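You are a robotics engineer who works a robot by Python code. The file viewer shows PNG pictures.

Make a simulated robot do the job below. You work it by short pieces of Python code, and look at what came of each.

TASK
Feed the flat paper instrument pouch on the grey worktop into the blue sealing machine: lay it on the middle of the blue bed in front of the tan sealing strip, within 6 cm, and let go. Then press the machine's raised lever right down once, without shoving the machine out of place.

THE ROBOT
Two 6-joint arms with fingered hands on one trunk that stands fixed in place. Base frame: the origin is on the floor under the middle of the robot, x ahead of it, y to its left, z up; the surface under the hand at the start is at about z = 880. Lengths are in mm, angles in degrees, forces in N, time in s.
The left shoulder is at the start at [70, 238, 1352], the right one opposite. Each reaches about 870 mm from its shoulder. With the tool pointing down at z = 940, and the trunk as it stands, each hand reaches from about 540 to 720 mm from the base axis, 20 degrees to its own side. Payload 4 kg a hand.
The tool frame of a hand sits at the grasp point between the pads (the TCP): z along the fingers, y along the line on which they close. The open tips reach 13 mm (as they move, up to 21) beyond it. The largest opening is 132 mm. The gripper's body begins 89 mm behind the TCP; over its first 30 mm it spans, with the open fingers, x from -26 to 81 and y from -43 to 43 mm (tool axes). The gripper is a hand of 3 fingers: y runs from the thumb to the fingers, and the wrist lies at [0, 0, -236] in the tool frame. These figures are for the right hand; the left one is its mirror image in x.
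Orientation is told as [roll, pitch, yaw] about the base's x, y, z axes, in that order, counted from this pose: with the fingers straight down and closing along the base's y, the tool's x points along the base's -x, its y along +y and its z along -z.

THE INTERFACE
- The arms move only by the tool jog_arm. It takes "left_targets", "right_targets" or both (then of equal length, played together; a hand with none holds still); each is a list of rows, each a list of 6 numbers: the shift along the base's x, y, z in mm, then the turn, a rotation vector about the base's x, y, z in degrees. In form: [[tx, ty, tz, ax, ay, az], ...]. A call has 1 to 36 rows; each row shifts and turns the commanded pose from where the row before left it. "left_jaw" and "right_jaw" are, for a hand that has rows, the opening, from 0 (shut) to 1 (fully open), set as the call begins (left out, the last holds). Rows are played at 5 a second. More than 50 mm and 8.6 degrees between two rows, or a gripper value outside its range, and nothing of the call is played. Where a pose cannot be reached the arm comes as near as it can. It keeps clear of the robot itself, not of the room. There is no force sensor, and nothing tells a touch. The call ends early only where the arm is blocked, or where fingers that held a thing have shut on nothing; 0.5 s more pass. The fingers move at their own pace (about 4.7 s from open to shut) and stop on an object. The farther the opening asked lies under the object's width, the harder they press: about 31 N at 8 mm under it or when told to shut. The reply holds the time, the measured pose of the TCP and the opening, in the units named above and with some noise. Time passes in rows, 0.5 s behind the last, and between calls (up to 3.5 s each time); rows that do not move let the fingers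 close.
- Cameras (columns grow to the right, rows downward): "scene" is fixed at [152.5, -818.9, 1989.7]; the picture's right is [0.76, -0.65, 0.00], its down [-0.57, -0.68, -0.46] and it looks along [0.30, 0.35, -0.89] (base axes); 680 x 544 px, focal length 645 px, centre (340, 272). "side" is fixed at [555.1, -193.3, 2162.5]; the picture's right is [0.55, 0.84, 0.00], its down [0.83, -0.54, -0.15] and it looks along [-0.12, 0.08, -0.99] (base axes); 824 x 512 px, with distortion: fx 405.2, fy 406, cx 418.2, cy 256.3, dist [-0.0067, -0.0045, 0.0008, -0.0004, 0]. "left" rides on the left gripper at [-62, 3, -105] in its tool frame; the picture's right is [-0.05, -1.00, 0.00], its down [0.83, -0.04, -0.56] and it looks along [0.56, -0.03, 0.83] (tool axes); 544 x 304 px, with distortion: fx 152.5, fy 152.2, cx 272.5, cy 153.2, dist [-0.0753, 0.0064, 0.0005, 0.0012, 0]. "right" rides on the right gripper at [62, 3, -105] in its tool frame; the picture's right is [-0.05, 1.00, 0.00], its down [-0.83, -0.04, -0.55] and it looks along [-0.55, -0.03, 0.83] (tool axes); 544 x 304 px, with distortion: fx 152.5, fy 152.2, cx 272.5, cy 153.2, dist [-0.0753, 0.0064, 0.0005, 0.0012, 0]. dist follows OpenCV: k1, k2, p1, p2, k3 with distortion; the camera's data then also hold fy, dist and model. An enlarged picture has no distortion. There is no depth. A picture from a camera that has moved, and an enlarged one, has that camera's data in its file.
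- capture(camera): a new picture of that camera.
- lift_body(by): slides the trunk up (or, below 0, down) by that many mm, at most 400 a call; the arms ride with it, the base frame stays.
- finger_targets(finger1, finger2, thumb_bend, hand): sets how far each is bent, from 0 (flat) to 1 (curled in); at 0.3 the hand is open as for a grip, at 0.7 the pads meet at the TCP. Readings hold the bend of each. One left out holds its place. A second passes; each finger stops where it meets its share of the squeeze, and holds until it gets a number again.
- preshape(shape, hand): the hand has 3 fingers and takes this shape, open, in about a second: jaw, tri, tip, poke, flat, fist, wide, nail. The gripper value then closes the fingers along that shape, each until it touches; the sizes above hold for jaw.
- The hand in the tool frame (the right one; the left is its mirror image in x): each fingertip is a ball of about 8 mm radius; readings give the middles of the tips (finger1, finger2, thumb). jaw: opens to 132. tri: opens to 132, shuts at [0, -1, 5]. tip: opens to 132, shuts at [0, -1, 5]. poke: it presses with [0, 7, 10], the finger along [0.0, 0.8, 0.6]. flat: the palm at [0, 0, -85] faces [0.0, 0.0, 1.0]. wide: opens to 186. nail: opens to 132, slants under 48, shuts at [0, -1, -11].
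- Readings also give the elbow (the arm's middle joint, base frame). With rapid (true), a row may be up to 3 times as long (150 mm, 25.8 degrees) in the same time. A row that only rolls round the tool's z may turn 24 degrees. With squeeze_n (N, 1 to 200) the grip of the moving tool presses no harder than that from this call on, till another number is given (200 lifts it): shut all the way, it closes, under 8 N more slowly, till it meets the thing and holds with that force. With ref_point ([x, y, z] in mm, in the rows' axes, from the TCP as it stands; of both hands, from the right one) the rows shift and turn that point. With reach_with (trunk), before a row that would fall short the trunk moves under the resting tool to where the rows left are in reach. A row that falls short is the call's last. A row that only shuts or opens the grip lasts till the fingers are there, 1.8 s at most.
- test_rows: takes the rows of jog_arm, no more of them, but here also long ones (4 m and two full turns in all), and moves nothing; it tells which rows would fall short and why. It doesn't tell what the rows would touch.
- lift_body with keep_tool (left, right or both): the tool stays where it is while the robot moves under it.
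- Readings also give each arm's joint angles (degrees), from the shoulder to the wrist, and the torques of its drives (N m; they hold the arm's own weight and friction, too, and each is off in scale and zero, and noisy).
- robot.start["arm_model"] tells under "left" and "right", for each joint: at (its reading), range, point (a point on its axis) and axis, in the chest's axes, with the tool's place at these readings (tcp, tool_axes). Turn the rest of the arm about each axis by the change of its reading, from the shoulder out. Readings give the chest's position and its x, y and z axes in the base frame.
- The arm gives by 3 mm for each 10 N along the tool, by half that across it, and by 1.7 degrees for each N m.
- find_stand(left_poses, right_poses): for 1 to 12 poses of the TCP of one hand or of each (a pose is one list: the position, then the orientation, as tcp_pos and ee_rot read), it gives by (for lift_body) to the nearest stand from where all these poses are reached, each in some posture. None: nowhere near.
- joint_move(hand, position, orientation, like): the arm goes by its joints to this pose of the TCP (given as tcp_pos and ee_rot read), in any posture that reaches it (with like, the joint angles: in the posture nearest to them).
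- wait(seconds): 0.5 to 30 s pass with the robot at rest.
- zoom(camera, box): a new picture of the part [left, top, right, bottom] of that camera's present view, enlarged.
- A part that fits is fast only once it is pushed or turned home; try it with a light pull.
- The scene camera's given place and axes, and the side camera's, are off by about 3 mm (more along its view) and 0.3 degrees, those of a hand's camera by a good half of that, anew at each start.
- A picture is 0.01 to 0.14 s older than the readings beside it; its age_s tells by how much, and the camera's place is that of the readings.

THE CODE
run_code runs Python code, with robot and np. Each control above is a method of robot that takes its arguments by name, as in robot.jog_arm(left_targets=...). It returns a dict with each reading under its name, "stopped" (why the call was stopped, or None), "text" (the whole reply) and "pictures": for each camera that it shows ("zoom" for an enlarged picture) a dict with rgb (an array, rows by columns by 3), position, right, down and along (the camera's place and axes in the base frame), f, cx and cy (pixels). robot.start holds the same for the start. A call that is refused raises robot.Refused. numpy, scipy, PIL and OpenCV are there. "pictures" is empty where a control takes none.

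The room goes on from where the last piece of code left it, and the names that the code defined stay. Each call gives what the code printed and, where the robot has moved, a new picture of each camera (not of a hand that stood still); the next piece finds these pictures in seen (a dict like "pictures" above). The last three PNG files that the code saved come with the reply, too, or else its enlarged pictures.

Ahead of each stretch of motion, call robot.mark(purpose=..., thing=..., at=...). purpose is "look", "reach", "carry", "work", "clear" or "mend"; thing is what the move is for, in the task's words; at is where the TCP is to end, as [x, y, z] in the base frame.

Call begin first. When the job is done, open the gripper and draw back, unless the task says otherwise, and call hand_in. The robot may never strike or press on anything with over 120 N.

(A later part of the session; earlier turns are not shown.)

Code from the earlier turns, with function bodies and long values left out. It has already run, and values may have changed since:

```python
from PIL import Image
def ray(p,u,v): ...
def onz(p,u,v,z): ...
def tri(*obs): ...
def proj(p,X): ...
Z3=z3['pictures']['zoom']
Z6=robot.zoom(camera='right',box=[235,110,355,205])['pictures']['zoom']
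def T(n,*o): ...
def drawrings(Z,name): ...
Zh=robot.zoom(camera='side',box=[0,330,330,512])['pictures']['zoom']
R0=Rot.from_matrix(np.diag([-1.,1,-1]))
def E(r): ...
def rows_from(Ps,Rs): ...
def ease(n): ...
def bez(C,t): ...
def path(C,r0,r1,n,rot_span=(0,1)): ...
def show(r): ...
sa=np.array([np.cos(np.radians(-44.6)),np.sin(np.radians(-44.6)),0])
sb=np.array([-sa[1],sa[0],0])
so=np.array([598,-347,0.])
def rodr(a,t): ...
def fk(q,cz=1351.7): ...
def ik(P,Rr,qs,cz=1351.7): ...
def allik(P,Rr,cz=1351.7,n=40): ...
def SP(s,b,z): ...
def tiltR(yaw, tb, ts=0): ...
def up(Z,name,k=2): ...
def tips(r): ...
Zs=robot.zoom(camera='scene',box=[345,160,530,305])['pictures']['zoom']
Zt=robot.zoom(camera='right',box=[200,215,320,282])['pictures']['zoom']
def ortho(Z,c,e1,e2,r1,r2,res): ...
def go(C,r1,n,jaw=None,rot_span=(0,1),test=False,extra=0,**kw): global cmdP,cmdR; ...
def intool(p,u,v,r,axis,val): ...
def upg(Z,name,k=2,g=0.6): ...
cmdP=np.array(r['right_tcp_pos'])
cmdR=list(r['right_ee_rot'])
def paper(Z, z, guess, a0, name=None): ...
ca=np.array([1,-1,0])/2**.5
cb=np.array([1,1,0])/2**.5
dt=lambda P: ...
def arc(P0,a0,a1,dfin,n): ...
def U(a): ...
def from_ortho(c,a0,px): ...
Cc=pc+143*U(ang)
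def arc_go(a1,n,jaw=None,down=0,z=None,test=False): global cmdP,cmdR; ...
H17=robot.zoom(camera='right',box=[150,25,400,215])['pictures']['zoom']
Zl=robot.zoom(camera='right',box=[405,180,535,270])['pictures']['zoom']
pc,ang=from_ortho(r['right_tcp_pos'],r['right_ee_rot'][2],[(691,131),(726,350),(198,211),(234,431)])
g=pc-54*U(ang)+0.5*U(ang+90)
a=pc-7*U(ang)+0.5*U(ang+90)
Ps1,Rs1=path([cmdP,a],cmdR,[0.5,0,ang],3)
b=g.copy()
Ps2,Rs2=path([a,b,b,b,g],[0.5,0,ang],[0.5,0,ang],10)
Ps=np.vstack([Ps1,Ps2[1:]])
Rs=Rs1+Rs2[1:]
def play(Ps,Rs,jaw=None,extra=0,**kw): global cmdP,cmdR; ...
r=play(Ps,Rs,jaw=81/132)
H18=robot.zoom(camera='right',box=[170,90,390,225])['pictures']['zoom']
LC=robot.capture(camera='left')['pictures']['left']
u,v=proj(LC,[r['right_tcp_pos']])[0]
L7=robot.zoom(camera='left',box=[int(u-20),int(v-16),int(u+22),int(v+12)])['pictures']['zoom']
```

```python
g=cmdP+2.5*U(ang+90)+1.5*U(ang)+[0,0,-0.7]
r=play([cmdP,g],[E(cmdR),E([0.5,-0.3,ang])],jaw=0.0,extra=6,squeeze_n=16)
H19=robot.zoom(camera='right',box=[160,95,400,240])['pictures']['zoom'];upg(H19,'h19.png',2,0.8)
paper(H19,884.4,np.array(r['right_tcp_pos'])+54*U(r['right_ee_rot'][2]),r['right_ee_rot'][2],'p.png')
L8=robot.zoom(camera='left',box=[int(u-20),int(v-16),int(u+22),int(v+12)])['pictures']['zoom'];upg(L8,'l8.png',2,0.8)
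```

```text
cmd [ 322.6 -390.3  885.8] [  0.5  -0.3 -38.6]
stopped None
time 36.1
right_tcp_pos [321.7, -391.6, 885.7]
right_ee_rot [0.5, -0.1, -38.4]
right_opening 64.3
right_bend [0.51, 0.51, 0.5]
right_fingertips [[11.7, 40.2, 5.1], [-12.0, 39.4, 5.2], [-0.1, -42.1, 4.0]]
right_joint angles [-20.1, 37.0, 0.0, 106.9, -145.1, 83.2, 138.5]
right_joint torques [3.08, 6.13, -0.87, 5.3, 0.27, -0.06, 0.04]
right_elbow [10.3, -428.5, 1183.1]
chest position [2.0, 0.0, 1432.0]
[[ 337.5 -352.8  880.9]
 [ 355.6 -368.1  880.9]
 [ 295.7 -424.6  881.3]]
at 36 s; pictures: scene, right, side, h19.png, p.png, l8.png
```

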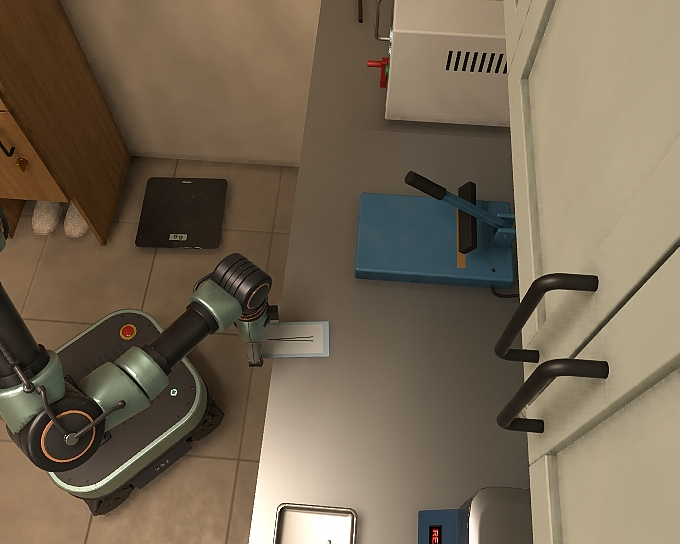

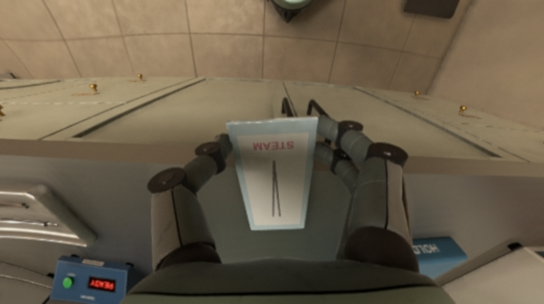

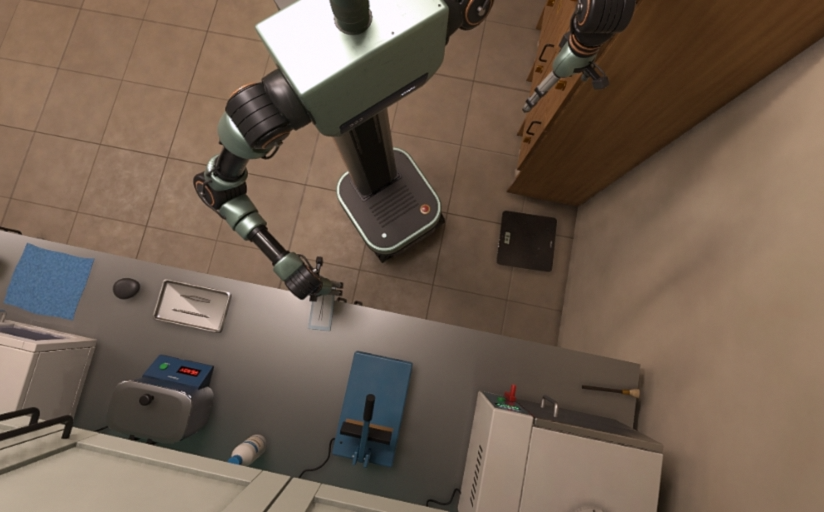

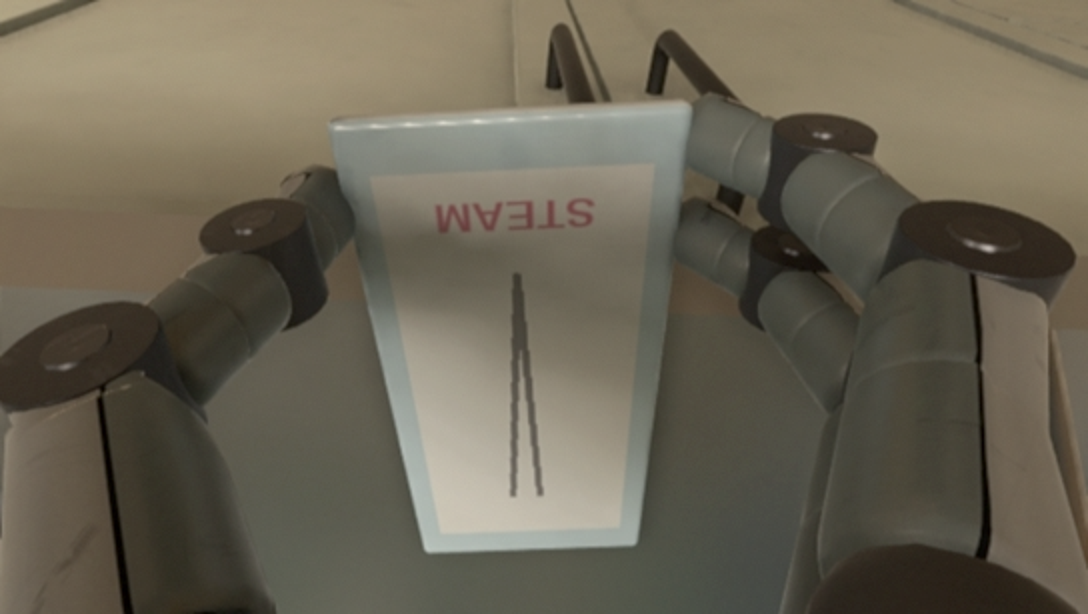

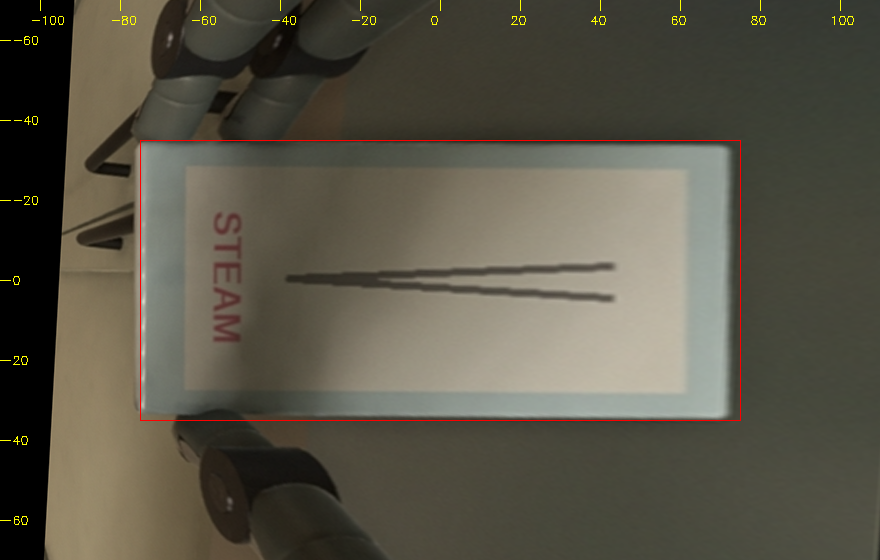

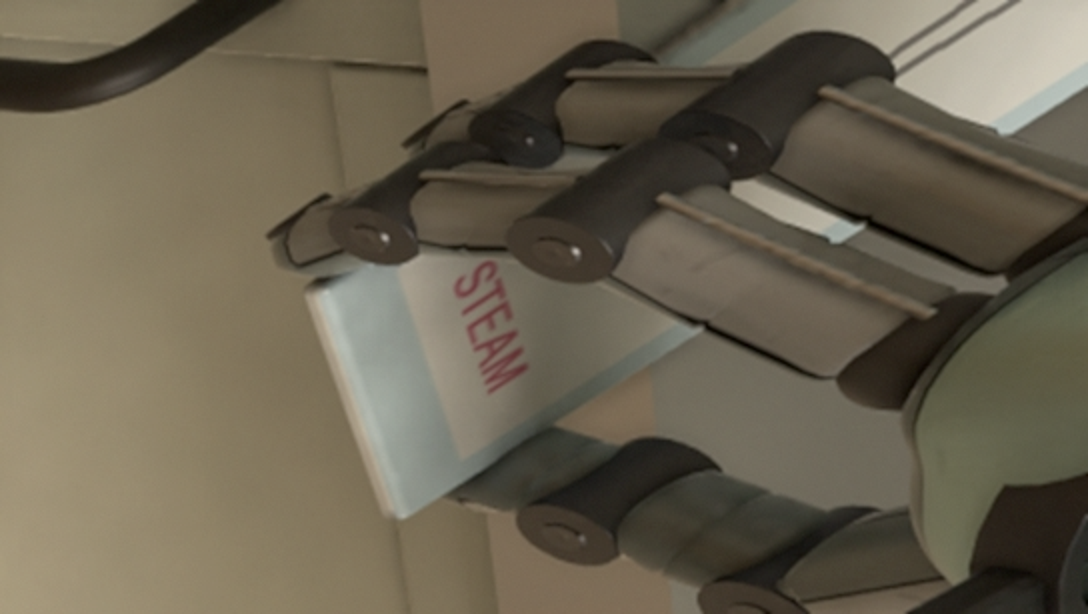

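```python
rg=r
robot.mark(purpose='carry',thing='paper instrument pouch',at=[float(x) for x in SP(28,-6,938)])
g=cmdP+[0,0,34]+22*ca+14*cb
r=go([cmdP+[0,0,22],cmdP+[0,0,26],g],cmdR,8)
H20=robot.zoom(camera='right',box=[160,95,400,240])['pictures']['zoom'];upg(H20,'h20.png',2,0.8)
H21=robot.zoom(camera='right',box=[380,190,544,304])['pictures']['zoom'];upg(H21,'h21.png',2,0.8)
L9=robot.zoom(camera='left',box=[490,0,544,40])['pictures']['zoom'];upg(L9,'l9.png',2,0.8)
```

```text
cmd [ 348.1 -396.   919.8] [np.float64(0.5000000000000007), np.float64(-0.29999999999999405), np.float64(-38.61699195052663)]
stopped None
time 38.0
right_tcp_pos [348.9, -396.4, 918.2]
right_ee_rot [0.4, 0.0, -38.4]
right_opening 64.3
right_bend [0.51, 0.51, 0.5]
right_fingertips [[12.4, 38.5, 5.4], [-12.0, 39.4, 5.2], [-0.1, -42.1, 4.0]]
right_joint angles [-15.3, 39.7, 0.0, 108.1, -141.7, 88.4, 139.8]
right_joint torques [4.77, 5.91, -0.98, 5.04, 0.17, 0.07, 0.01]
right_elbow [34.3, -440.6, 1185.1]
chest position [2.2, 0.0, 1432.0]
at 38 s; pictures: scene, right, side, h20.png, h21.png, l9.png
```

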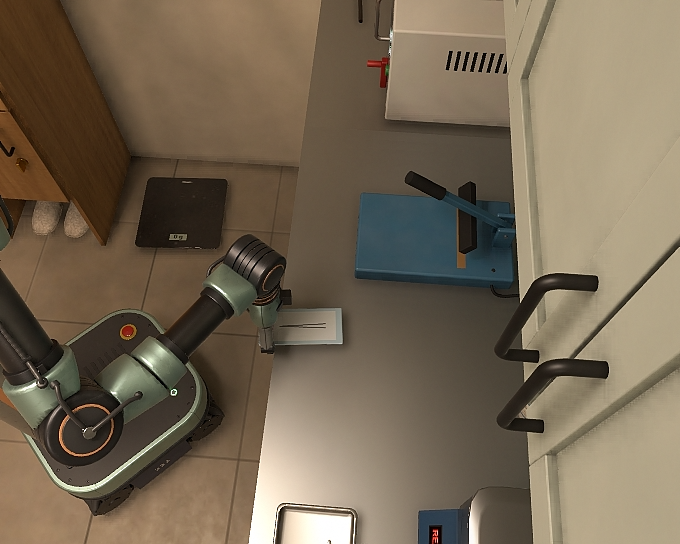

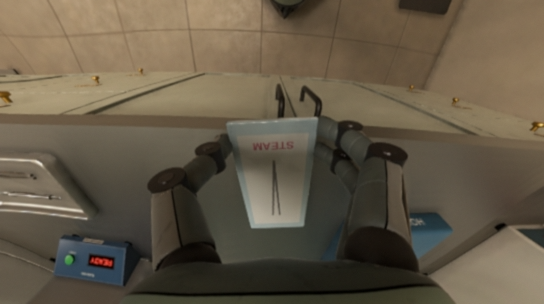

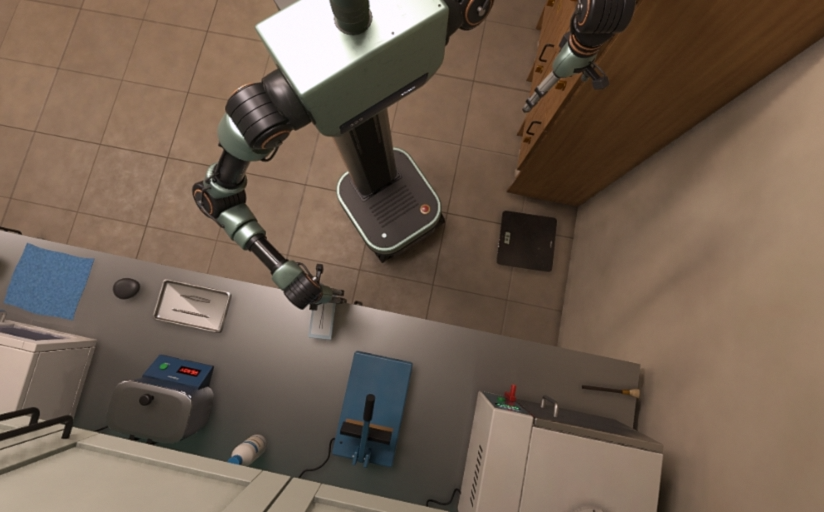

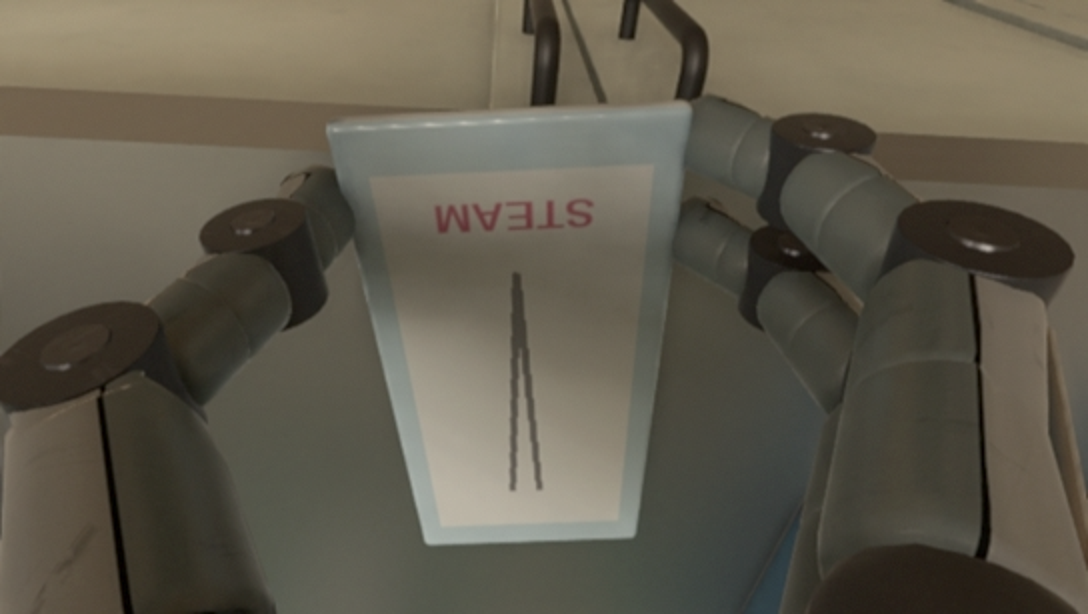

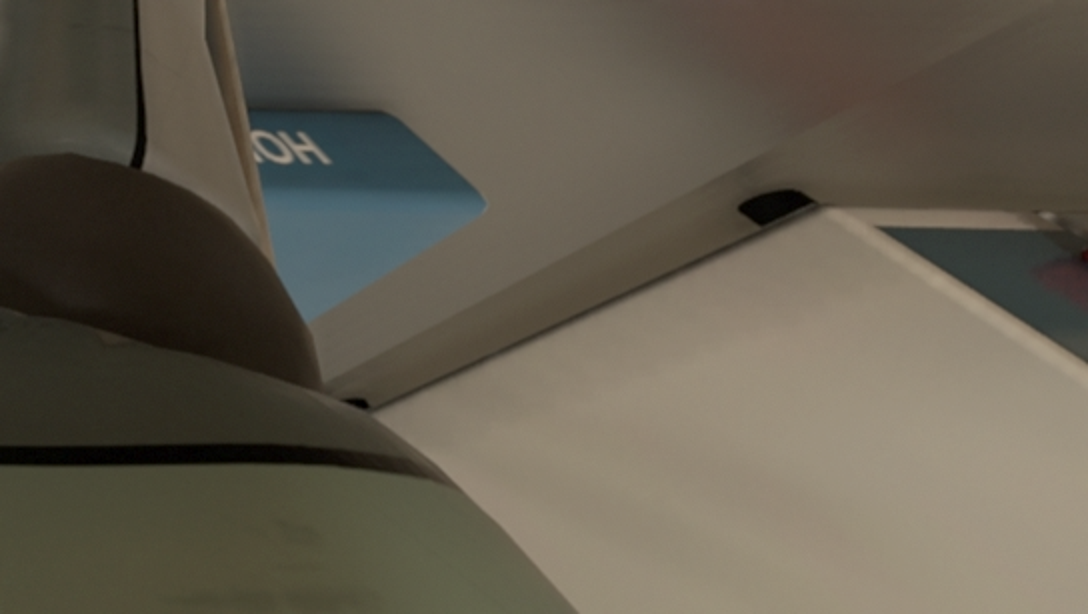

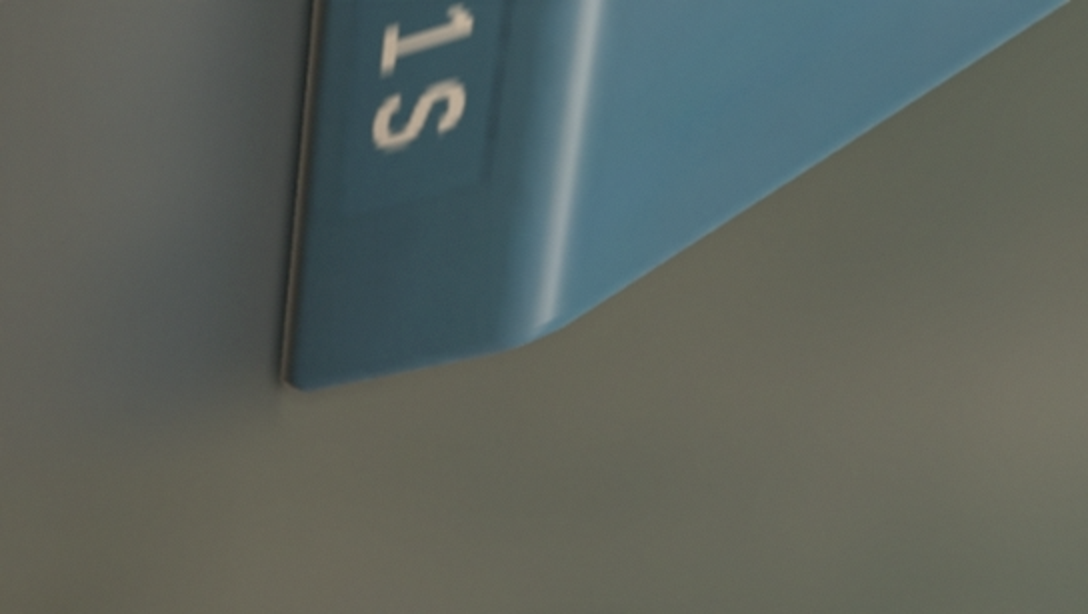

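```python
sbz=lambda P:np.array([(P-so)@sa,(P-so)@sb,P[2]])
hh=Zl['rgb'].shape[0]-1
print(sbz(T('strip far front',(Z3,476,328),(Z6,273,213),(Zl,543-380,hh-17))))
print(sbz(T('front far corner',(Zs,60,126),(Zl,543-59,hh-182),(H21,487/2,207/2),(Z3,543,98),(Z6,395,131))))
print(sbz(T('front near corner',(Zs,78/2,812/2),(Zt,824/2,310/2),(L9,545/2,334/2),(Z3,342,60))))
for n,o in dict(strip=[(Zs,824/2,804/2),(Z3,310,293),(Z6,197,159)],hend=[(Zs,472/2,138/2),(Z3,396,219),(Z6,334,243)],piv=[(Zs,1183/2,581/2),(Z3,335,427),(Z6,182,238)]).items(): print(sbz(T(n,*o)))
print(sbz(cmdP))
cz=1432
q=np.array(r['right_joint angles'])
pp=SP(-4,-8,957)
Ps,Rs=path([cmdP,SP(-75,-170,968),SP(-40,-60,972),pp],cmdR,[7.5,-1,-44.6],16)
for P,Rr in list(zip(Ps,Rs))[::2]:
    q,e=ik(P,Rr,q,cz);print(sbz(P),q)
for ro,pi,b in [(5,0,-8),(6,0,-8),(6,-2,-8),(5,0,-14),(6,-2,-14),(7,-2,-10)]:
    print(ro,pi,b,ik(SP(28,b,938),E([ro,pi,-44.6]),q,cz)[0])
```

```text
strip far front [ 781.6 -430.1  920.3] [1.  0.9 0.6]
[189.1  69.8 920.3]
front far corner [ 659.5 -284.6  917.8] [3.  1.8 0.8 3.9 1.2]
[  0.   87.6 917.8]
front near corner [ 540.2 -406.4  916.8] [1.1 1.7 4.1 4. ]
[  0.5 -82.9 916.8]
strip [ 683.  -529.1  924.8] [1.8 1.6 0.2]
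[188.4 -70.  924.8]
hend [ 655.7 -403.2 1101.3] [1.8 1.4 0.5]
[  80.6    0.5 1101.3]
piv [ 775.  -553.9  968.2] [1.8 1.5 0.8]
[271.3 -23.  968.2]
[-143.5 -210.4  919.8]
[-143.5 -210.4  919.8] [ -15.4   39.5    0.   108.1 -142.1   88.3  140. ]
[-135.5 -205.2  925.4] [ -13.7   39.5    0.   107.4 -141.5   89.1  139.9]
[-115.4 -188.5  938.2] [  -8.6   38.4    0.   105.  -141.3   91.8  138.8]
[ -90.2 -159.   951.8] [  -0.8   34.6    0.   100.5 -143.5   95.6  136.7]
[ -65.3 -120.1  961.2] [   8.    29.     0.    93.9 -148.2   98.2  134. ]
[-43.  -78.7 964.7] [  16.2   23.5    0.    85.9 -153.4   98.3  131.6]
[-24.2 -42.1 963.2] [  23.1   19.3    0.    77.1 -157.6   96.1  130. ]
[ -9.9 -17.  959.3] [  28.1   16.8    0.    69.4 -160.    93.1  128.9]
[ -4.  -8. 957.] [  30.1   16.     0.    66.  -160.8   91.6  128.5]
5 0 -8 [  39.5   15.6    0.    47.4 -163.9   85.2  123.9]
6 0 -8 [  38.8   16.     0.    48.3 -162.6   85.   123.7]
6 -2 -8 [  36.8   15.8    0.    51.7 -163.6   84.6  124.6]
5 0 -14 [  38.5   16.2    0.    48.8 -163.2   85.8  123.8]
6 -2 -14 [  35.9   16.4    0.    53.  -163.    85.1  124.6]
7 -2 -10 [  35.9   16.4    0.    52.9 -162.1   84.4  124.4]
at 38 s; pictures: none, as the robot has not moved
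```

```python
robot.mark(purpose='carry',thing='paper instrument pouch',at=[float(x) for x in SP(39,-11,939)])
pp=SP(8,-11,955)
Ps,Rs=path([cmdP,SP(-75,-170,970),SP(-45,-30,972),pp],cmdR,[6.5,0,-44.6],16)
r=play(Ps,Rs)
H22=robot.zoom(camera='right',box=[160,95,400,240])['pictures']['zoom'];upg(H22,'h22.png',2,0.8)
Z7=robot.zoom(camera='scene',box=[320,140,530,305])['pictures']['zoom'];upg(Z7,'z7.png',2,0.8)
Z8=robot.zoom(camera='side',box=[320,320,440,470])['pictures']['zoom'];upg(Z8,'z8.png',1,0.8)
```

```text
cmd [ 596.  -360.4  955. ] [  6.5   0.  -44.6]
stopped None
time 41.4
right_tcp_pos [595.5, -361.5, 955.0]
right_ee_rot [6.3, -0.1, -44.3]
right_opening 64.3
right_bend [0.51, 0.51, 0.5]
right_fingertips [[12.4, 38.5, 5.4], [-12.0, 39.4, 5.2], [-0.1, -42.1, 4.0]]
right_joint angles [33.1, 16.6, 0.0, 61.0, -161.0, 91.1, 126.6]
right_joint torques [15.04, 1.84, -1.03, 6.82, 0.23, -0.1, 0.05]
right_elbow [266.6, -328.4, 1190.1]
chest position [2.7, -0.3, 1431.4]
[[ 613.8 -325.   953.8]
 [ 631.8 -341.4  954.2]
 [ 566.7 -391.2  946.4]]
at 41 s; pictures: scene, right, side, h22.png, z7.png, z8.png
```

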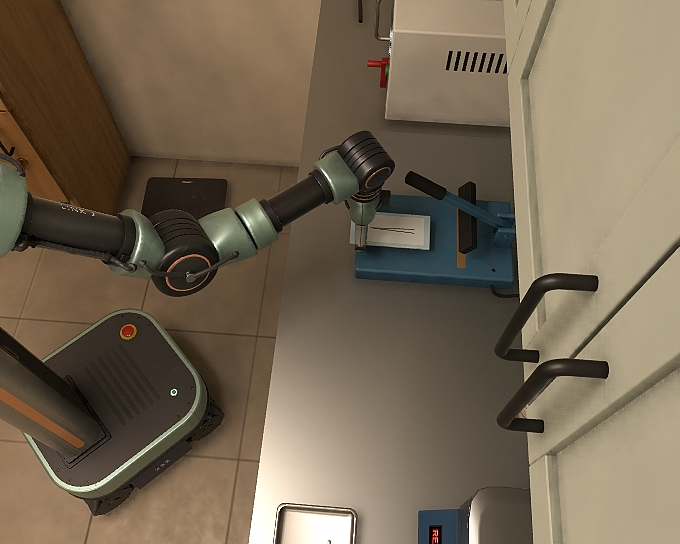

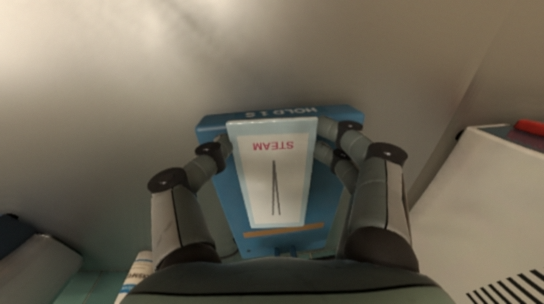

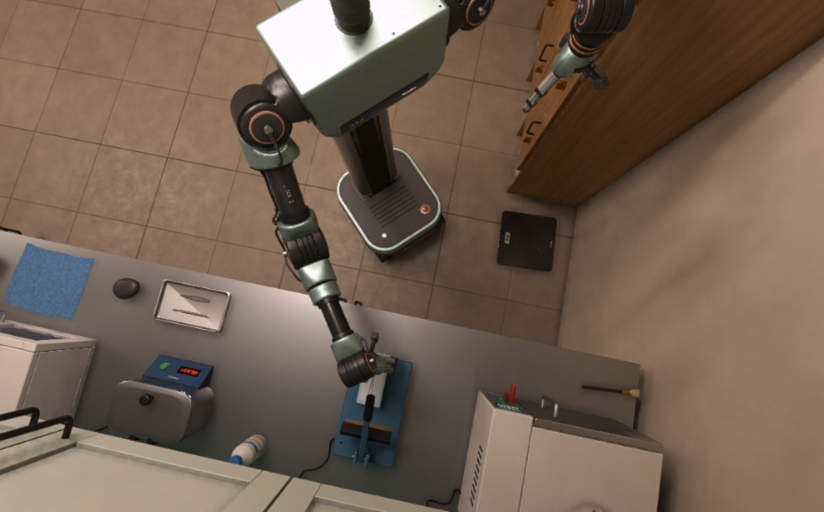

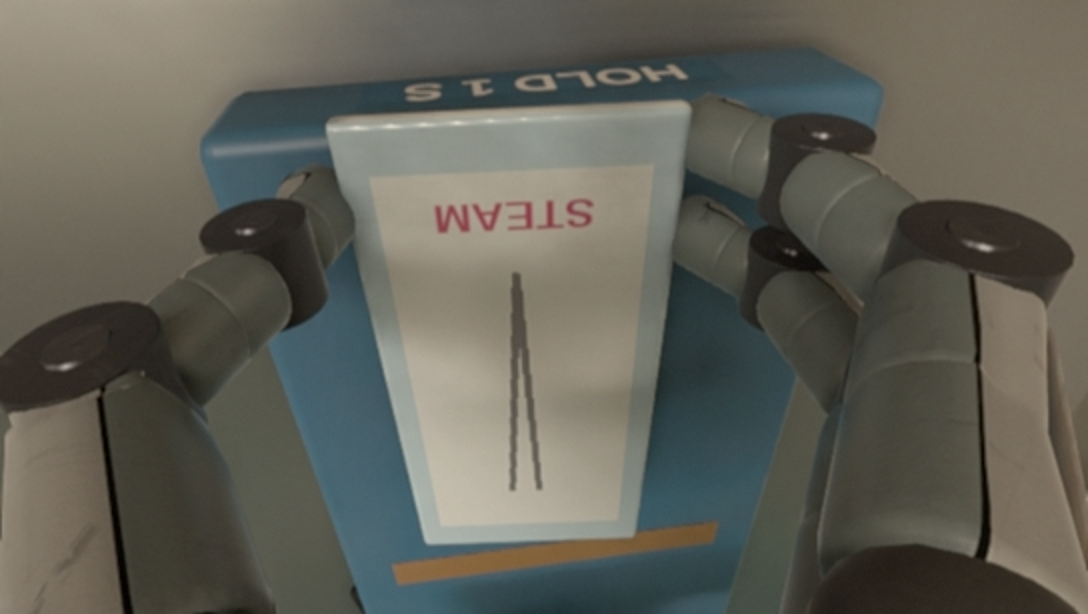

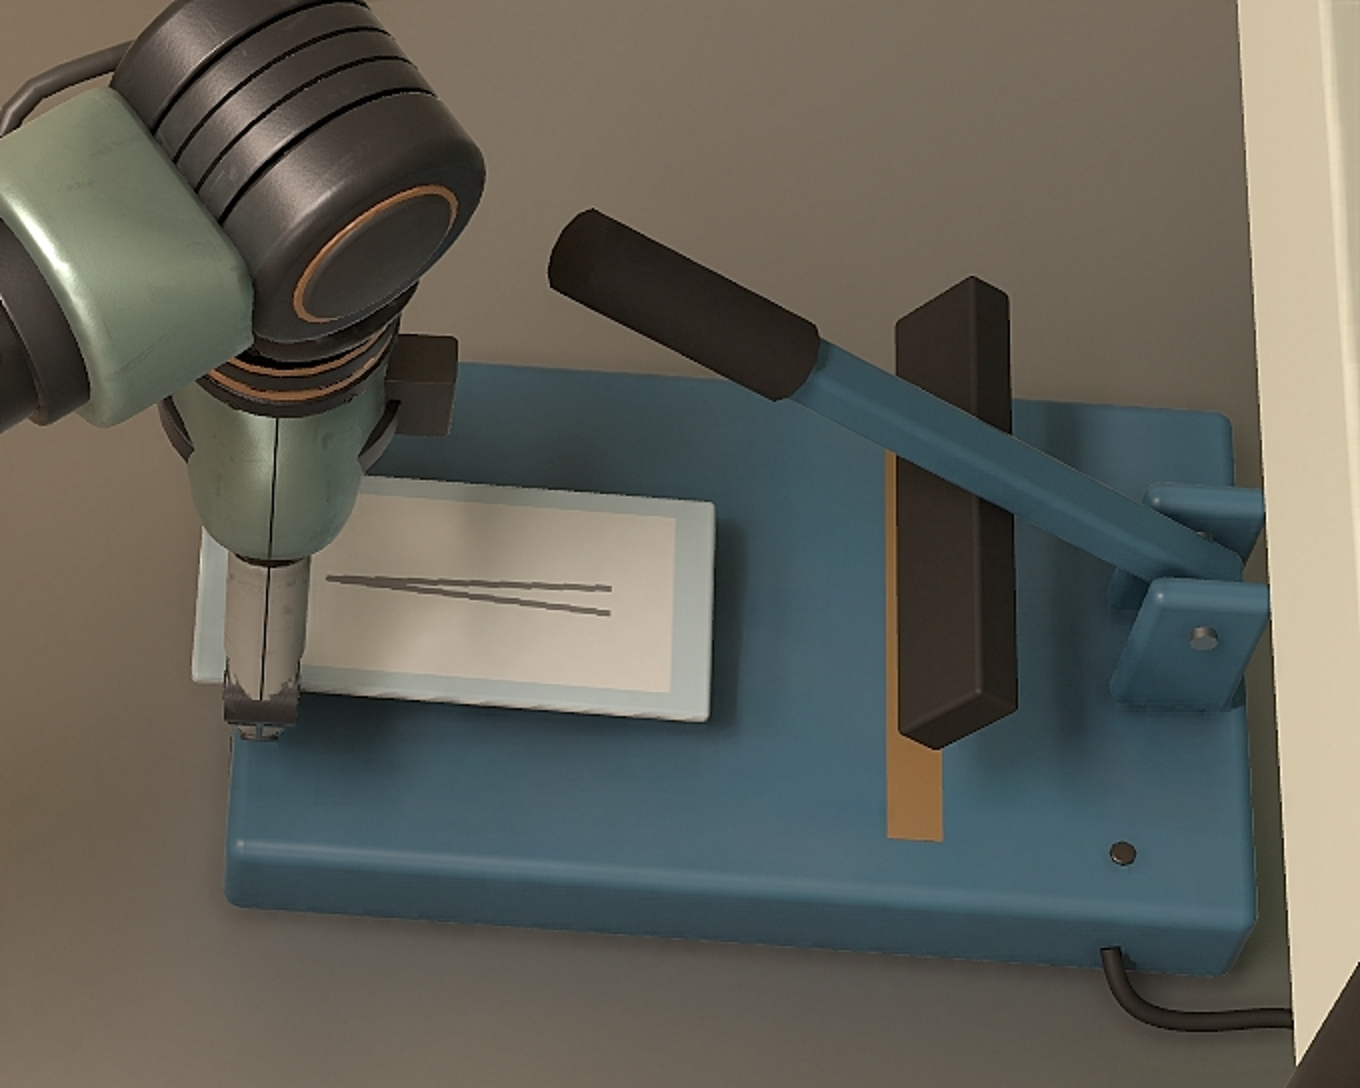

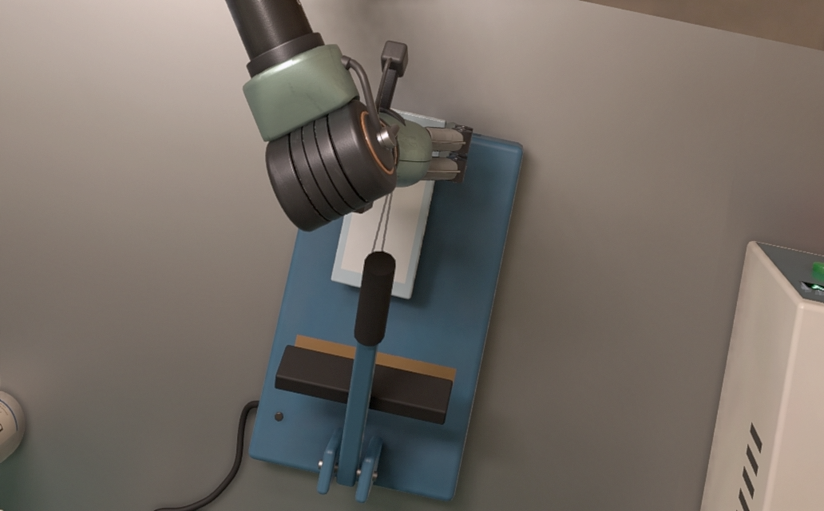

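```python
print(sbz(T('strip nf',(Z7,888/2,838/2),(Z8,297,335),(H22,392/2,565/2))))
print(sbz(T('strip nb',(Z7,943/2,841/2),(H22,398/2,585/2))))
print(sbz(T('strip ff',(Z8,456,370),(H22,719/2,521/2),(Z6,273,213))))
print(sbz(T('front near',(Z7,232/2,843/2),(H22,205/2,152/2))))
Rt=(E(r['right_ee_rot'])*R0).as_matrix();tc=np.array(r['right_tcp_pos'])
for uv,y in [((458,338),6),((455,381),-6),((447,435),-6)]: print('box',intool(Z7,uv[0]/2,uv[1]/2,r,1,y))
print('wrist edge',intool(Z7,402/2,322/2,r,1,0),intool(Z7,418/2,283/2,r,1,0))
he=T('hend',(Z7,577/2,249/2),(Z8,380,264),(Z6,334,243));print(sbz(he))
hb=T('hbase',(Z7,797/2,360/2),(Z8,370,333),(Z6,277,243));print(sbz(hb))
def clearance(P,rr):
    R=(E(rr)*R0).as_matrix();ax=(he-hb)/np.linalg.norm(he-hb);n1=np.cross(ax,sb)
    pts=np.array([he-ax*l+12.5*(np.cos(t)*sb+np.sin(t)*n1) for l in np.linspace(0,70,15) for t in np.linspace(0,6.283,24)]+[he])
    L=(pts-P)@R
    box=np.linalg.norm(np.maximum(np.abs(L-[-35,0,-119.5])-[12,7,17],0),axis=1).min()
    wr=np.hypot(np.maximum(np.hypot(L[:,0],L[:,1])-33,0),np.maximum(L[:,2]+138,0)).min()
    return round(box,1),round(wr,1)
for s,z in [(8,955),(20,948),(30,944),(36,941),(39,938.5),(42,938.5)]: print(s,z,clearance(SP(s,-11,z),[6,0,-44.6]))
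```

```text
strip nf [ 684.7 -528.7  922.8] [1.3 2.  1.3]
[189.3 -68.5 922.8]
strip nb [ 697.7 -540.2  922. ] [0.2 0.2]
[206.7 -67.6 922. ]
strip ff [ 781.5 -430.1  922.7] [0.  0.9 0.9]
[189.   69.7 922.7]
front near [ 541.9 -408.   921.5] [1.6 1.6]
[  2.9 -82.9 921.5]
box [ -44.4    6.  -136.2]
box [ -44.2   -6.  -135.1]
box [ -44.    -6.  -104.5]
wrist edge [ -29.2    0.  -153.9] [ -32.1    0.  -174.5]
hend [ 656.4 -402.9 1101.1] [1.5 0.9 0.7]
[  80.8    1.2 1101.1]
hbase [ 700.5 -446.3 1056.2] [3.  2.5 0.9]
[ 142.7    1.3 1056.2]
8 955 (np.float64(23.3), np.float64(36.6))
20 948 (np.float64(16.8), np.float64(25.4))
30 944 (np.float64(14.8), np.float64(16.3))
36 941 (np.float64(14.0), np.float64(11.0))
39 938.5 (np.float64(14.1), np.float64(8.6))
42 938.5 (np.float64(13.1), np.float64(6.0))
at 41 s; pictures: none, as the robot has not moved
```

```python
pl=SP(39,-11,939.5)
Ps,Rs=path([cmdP,SP(36,-11,947),pl],cmdR,[5.7,0.2,-44.6],7)
r=play(Ps,Rs)
H23=robot.zoom(camera='right',box=[160,95,400,240])['pictures']['zoom'];upg(H23,'h23.png',2,0.8)
Z9=robot.zoom(camera='scene',box=[320,140,530,305])['pictures']['zoom'];upg(Z9,'z9.png',1,0.8)
```

```text
cmd [ 618.  -382.2  939.5] [  5.7   0.2 -44.6]
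stopped None
time 43.1
right_tcp_pos [618.1, -383.8, 938.5]
right_ee_rot [5.6, 0.4, -44.5]
right_opening 64.3
right_bend [0.51, 0.51, 0.5]
right_fingertips [[12.4, 38.5, 5.4], [-12.0, 39.4, 5.2], [-0.1, -42.1, 4.0]]
right_joint angles [41.4, 16.7, 0.0, 44.3, -162.5, 84.1, 122.2]
right_joint torques [16.45, 2.6, -0.92, 6.77, 0.34, -0.03, 0.05]
right_elbow [294.4, -330.6, 1218.6]
chest position [3.1, -0.2, 1431.4]
[[ 636.5 -347.4  937. ]
 [ 654.5 -363.9  937.1]
 [ 589.  -413.4  930.4]]
at 43 s; pictures: scene, right, side, h23.png, z9.png
```

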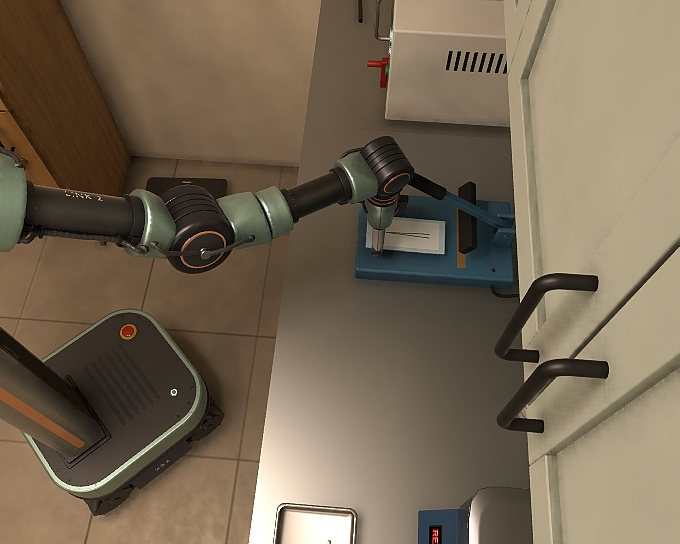

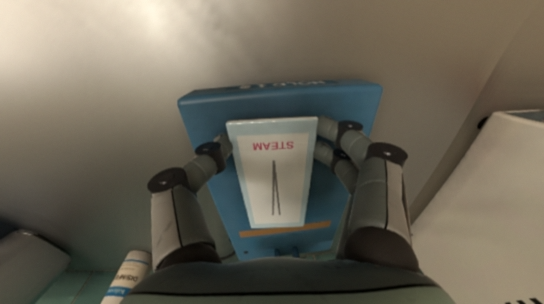

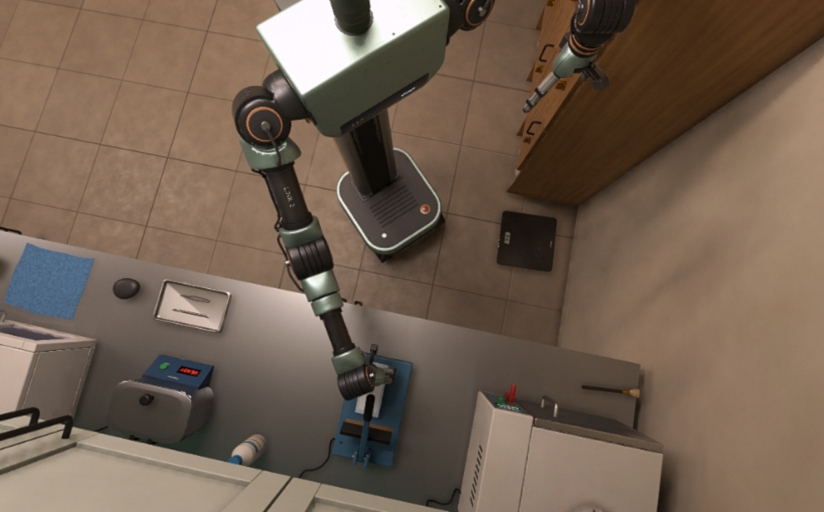

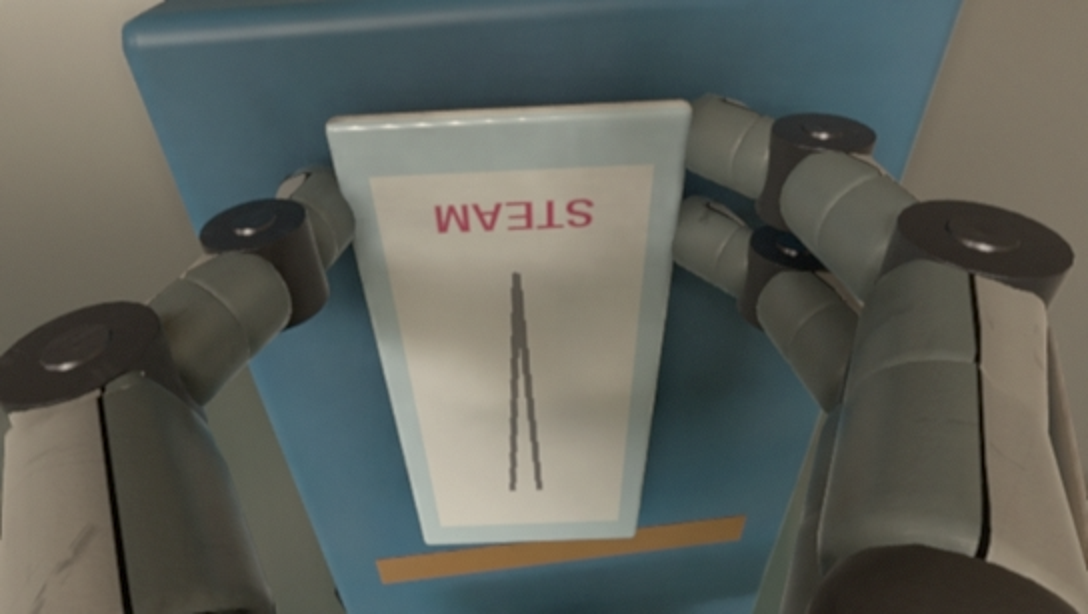

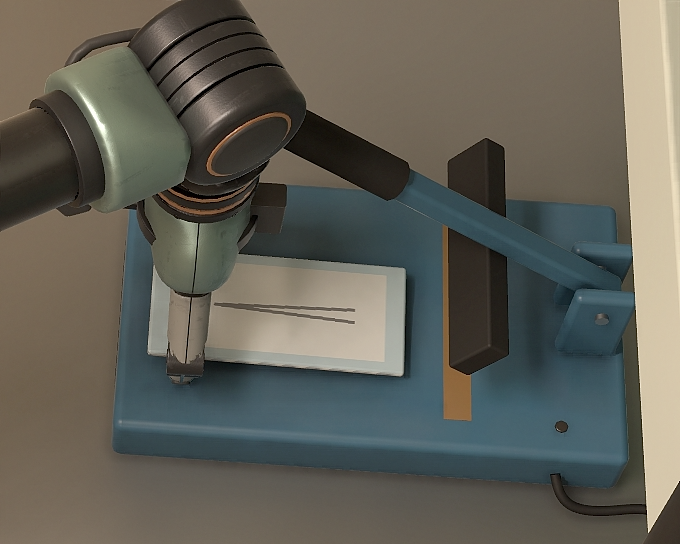

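```python
robot.mark(purpose='clear',thing='paper instrument pouch',at=[float(x) for x in SP(10,-14,985)])
r=robot.jog_arm(right_targets=[[0.]*6],right_jaw=80/132);show(r)
H24=robot.zoom(camera='right',box=[160,80,400,250])['pictures']['zoom'];upg(H24,'h24.png',2,0.8)
paper(H24,925.5,SP(94,0,0),-44.6,'p.png')
Z10=robot.zoom(camera='scene',box=[320,140,530,305])['pictures']['zoom'];upg(Z10,'z10.png',1,0.8)
```

```text
stopped None
time 44.3
right_tcp_pos [617.6, -384.0, 938.4]
right_ee_rot [5.5, 0.2, -44.5]
right_opening 78.5
right_bend [0.46, 0.46, 0.46]
right_fingertips [[12.8, 48.2, 5.6], [-12.4, 47.3, 4.7], [-0.5, -48.9, 4.1]]
right_joint angles [41.3, 16.7, 0.0, 44.5, -162.5, 84.2, 122.3]
right_joint torques [16.81, 1.98, -0.95, 6.24, 0.31, -0.06, 0.04]
right_elbow [297.0, -330.8, 1220.0]
chest position [2.9, -0.2, 1431.4]
at 44 s; pictures: scene, right, side, h24.png, p.png, z10.png
```

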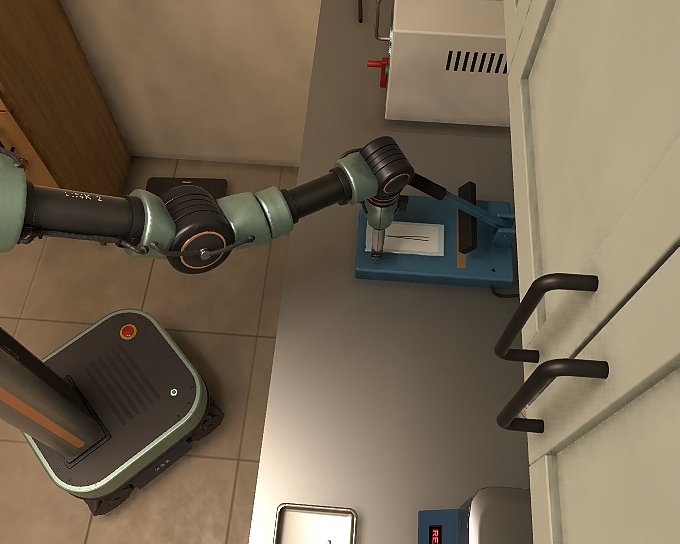

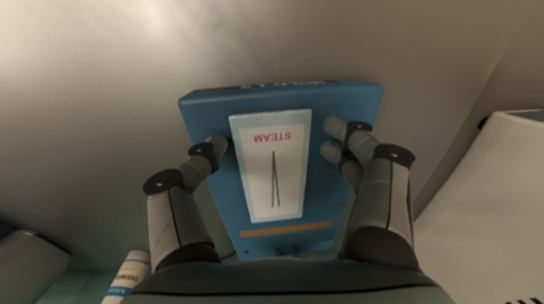

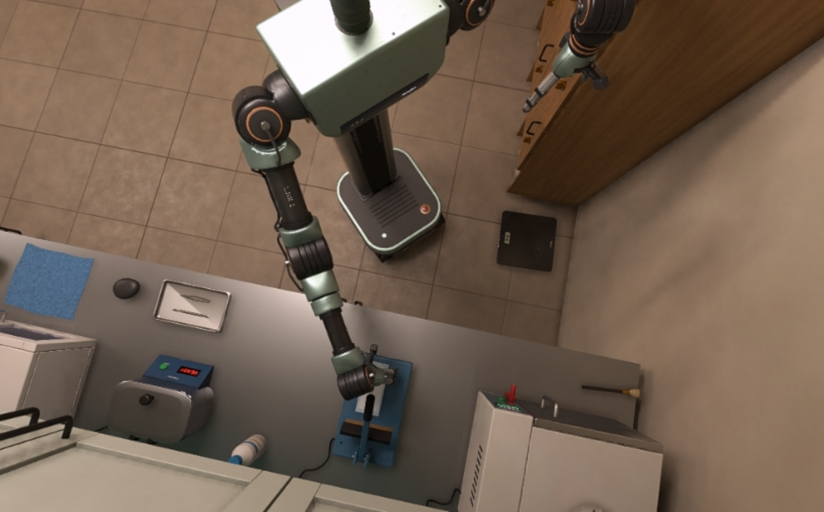

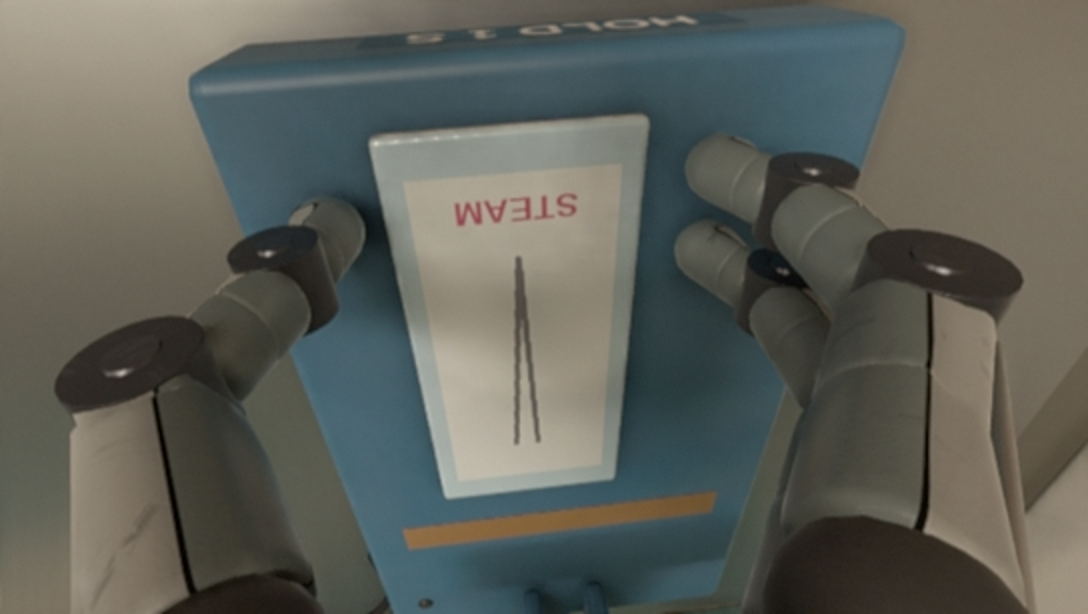

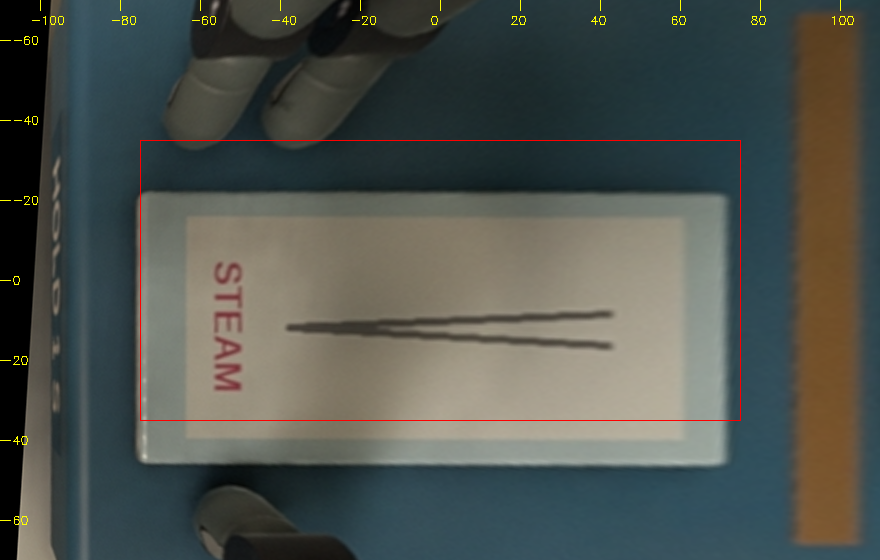

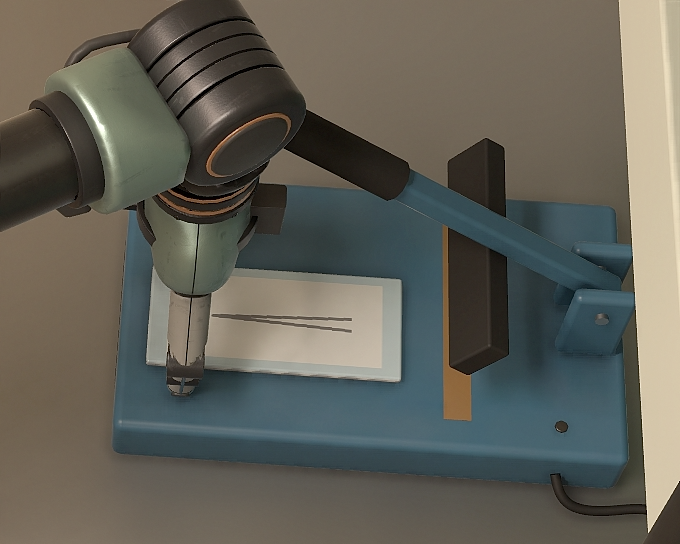

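```python
pv=np.array([271.0,968.0]);th0=np.degrees(np.arctan2(1101-968,271-80.8));print(th0)
def lev(P,th=th0):
    s,b,z=sbz(P);d=np.array([s,z])-pv;t=np.radians(th);return np.array([d@[-np.cos(t),np.sin(t)],d@[np.sin(t),np.cos(t)],b])
print(lev(T('bar bottom front',(Zs,838/2,683/2),(Z8,284,346),(Z6,197,186))))
print(lev(T('bar top front',(Zs,928/2,638/2),(Z8,276,378))))
print(lev(T('bar top back',(Zs,971/2,658/2),(Z8,277,391),(Z6,184,210))))
for z in (1380,1400,1420,1440):
    print(z,dt(onz(Z7,1241/2,50/2,z)),dt(onz(Z7,1290/2,950/2,z)),dt(onz(Zh,660,383,z)),dt(onz(Zh,823,420,z)))
def pressP(th,L=212,h=21,b=0.5):
    t=np.radians(th);f1=pv+L*np.array([-np.cos(t),np.sin(t)])+h*np.array([np.sin(t),np.cos(t)])
    return SP(f1[0]+12,b,f1[1]+4)
q=np.array(r['right_joint angles'])
for name,P,rr in [('back',SP(12,-14,975),[7,0,-44.6]),('up',SP(20,-14,1080),[12,-5,-44.6]),('up2',SP(60,-8,1145),[14,-7,-44.6]),('over',pressP(35)+[0,0,25],[15,-8,-44.6]),('top',pressP(35),[15,-8,-44.6]),('top',pressP(35),[14,-6,-44.6]),
   ('20',pressP(20),[12,-4,-44.6]),('10',pressP(10),[10,-2,-44.6]),('0',pressP(0),[9,0,-44.6]),('-3',pressP(-3),[9,0,-44.6])]:
    q,e=ik(P,E(rr),q,cz);w=fk(q,cz)[2][5];print(name,sbz(P),q,round(e,1),'wrist d,z',dt(w)[0].round(),w[2].round())
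```

```text
34.963706014023316
bar bottom front [ 678.4 -526.3  985.3] [2.2 1.6 2.5]
[ 81.9 -36.2 -71.2]
bar top front [ 692.9 -536.7 1008.6] [0.7 0.7]
[ 80.8  -7.  -68.5]
bar top back [ 702.9 -544.5  996.7] [0.9 0.4 0.7]
[ 63.6  -9.5 -67. ]
1380 [850.2  30.6] [ 850.6 -154.2] [853.6  35.7] [854.  160.1]
1400 [844.9  14.1] [ 845.3 -164.6] [845.3  41.3] [845.7 162.5]
1420 [839.5  -2.4] [ 839.9 -175. ] [837.  47.] [837.4 164.9]
1440 [834.1 -18.8] [ 834.5 -185.4] [828.7  52.6] [829.1 167.4]
back [ 12. -14. 975.] [  33.5   17.7    0.    63.3 -159.6   93.7  127.3] 0.0 wrist d,z 681.0 1210.0
up [  20.  -14. 1080.] [  33.2   22.8    0.    81.2 -153.   103.4  132.3] 0.0 wrist d,z 669.0 1310.0
up2 [  60.   -8. 1145.] [  42.9   24.7    0.    75.8 -152.3  105.6  129.7] 0.0 wrist d,z 701.0 1373.0
over [ 121.4    0.5 1135.8] [  53.7   24.     0.    53.9 -156.1   95.1  120.8] 0.0 wrist d,z 758.0 1362.0
top [ 121.4    0.5 1110.8] [  52.1   23.7    0.    52.2 -156.    91.9  120.2] 0.0 wrist d,z 758.0 1337.0
top [ 121.4    0.5 1110.8] [  54.9   23.2    0.    47.8 -157.1   92.5  119.4] 0.0 wrist d,z 766.0 1339.0
20 [  91.     0.5 1064.2] [  48.2   21.5    0.    52.3 -157.3   92.5  122. ] 0.0 wrist d,z 743.0 1295.0
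10 [  77.9    0.5 1029.5] [  47.3   19.8    0.    48.5 -159.1   90.4  121.8] 0.0 wrist d,z 738.0 1262.0
0 [ 71.    0.5 993. ] [  48.7   18.6    0.    39.9 -160.1   85.6  120.2] 0.0 wrist d,z 739.0 1226.0
-3 [ 70.2   0.5 981.9] [  48.9   18.3    0.    37.6 -160.3   83.6  119.6] 0.0 wrist d,z 739.0 1215.0
at 44 s; pictures: none, as the robot has not moved
```

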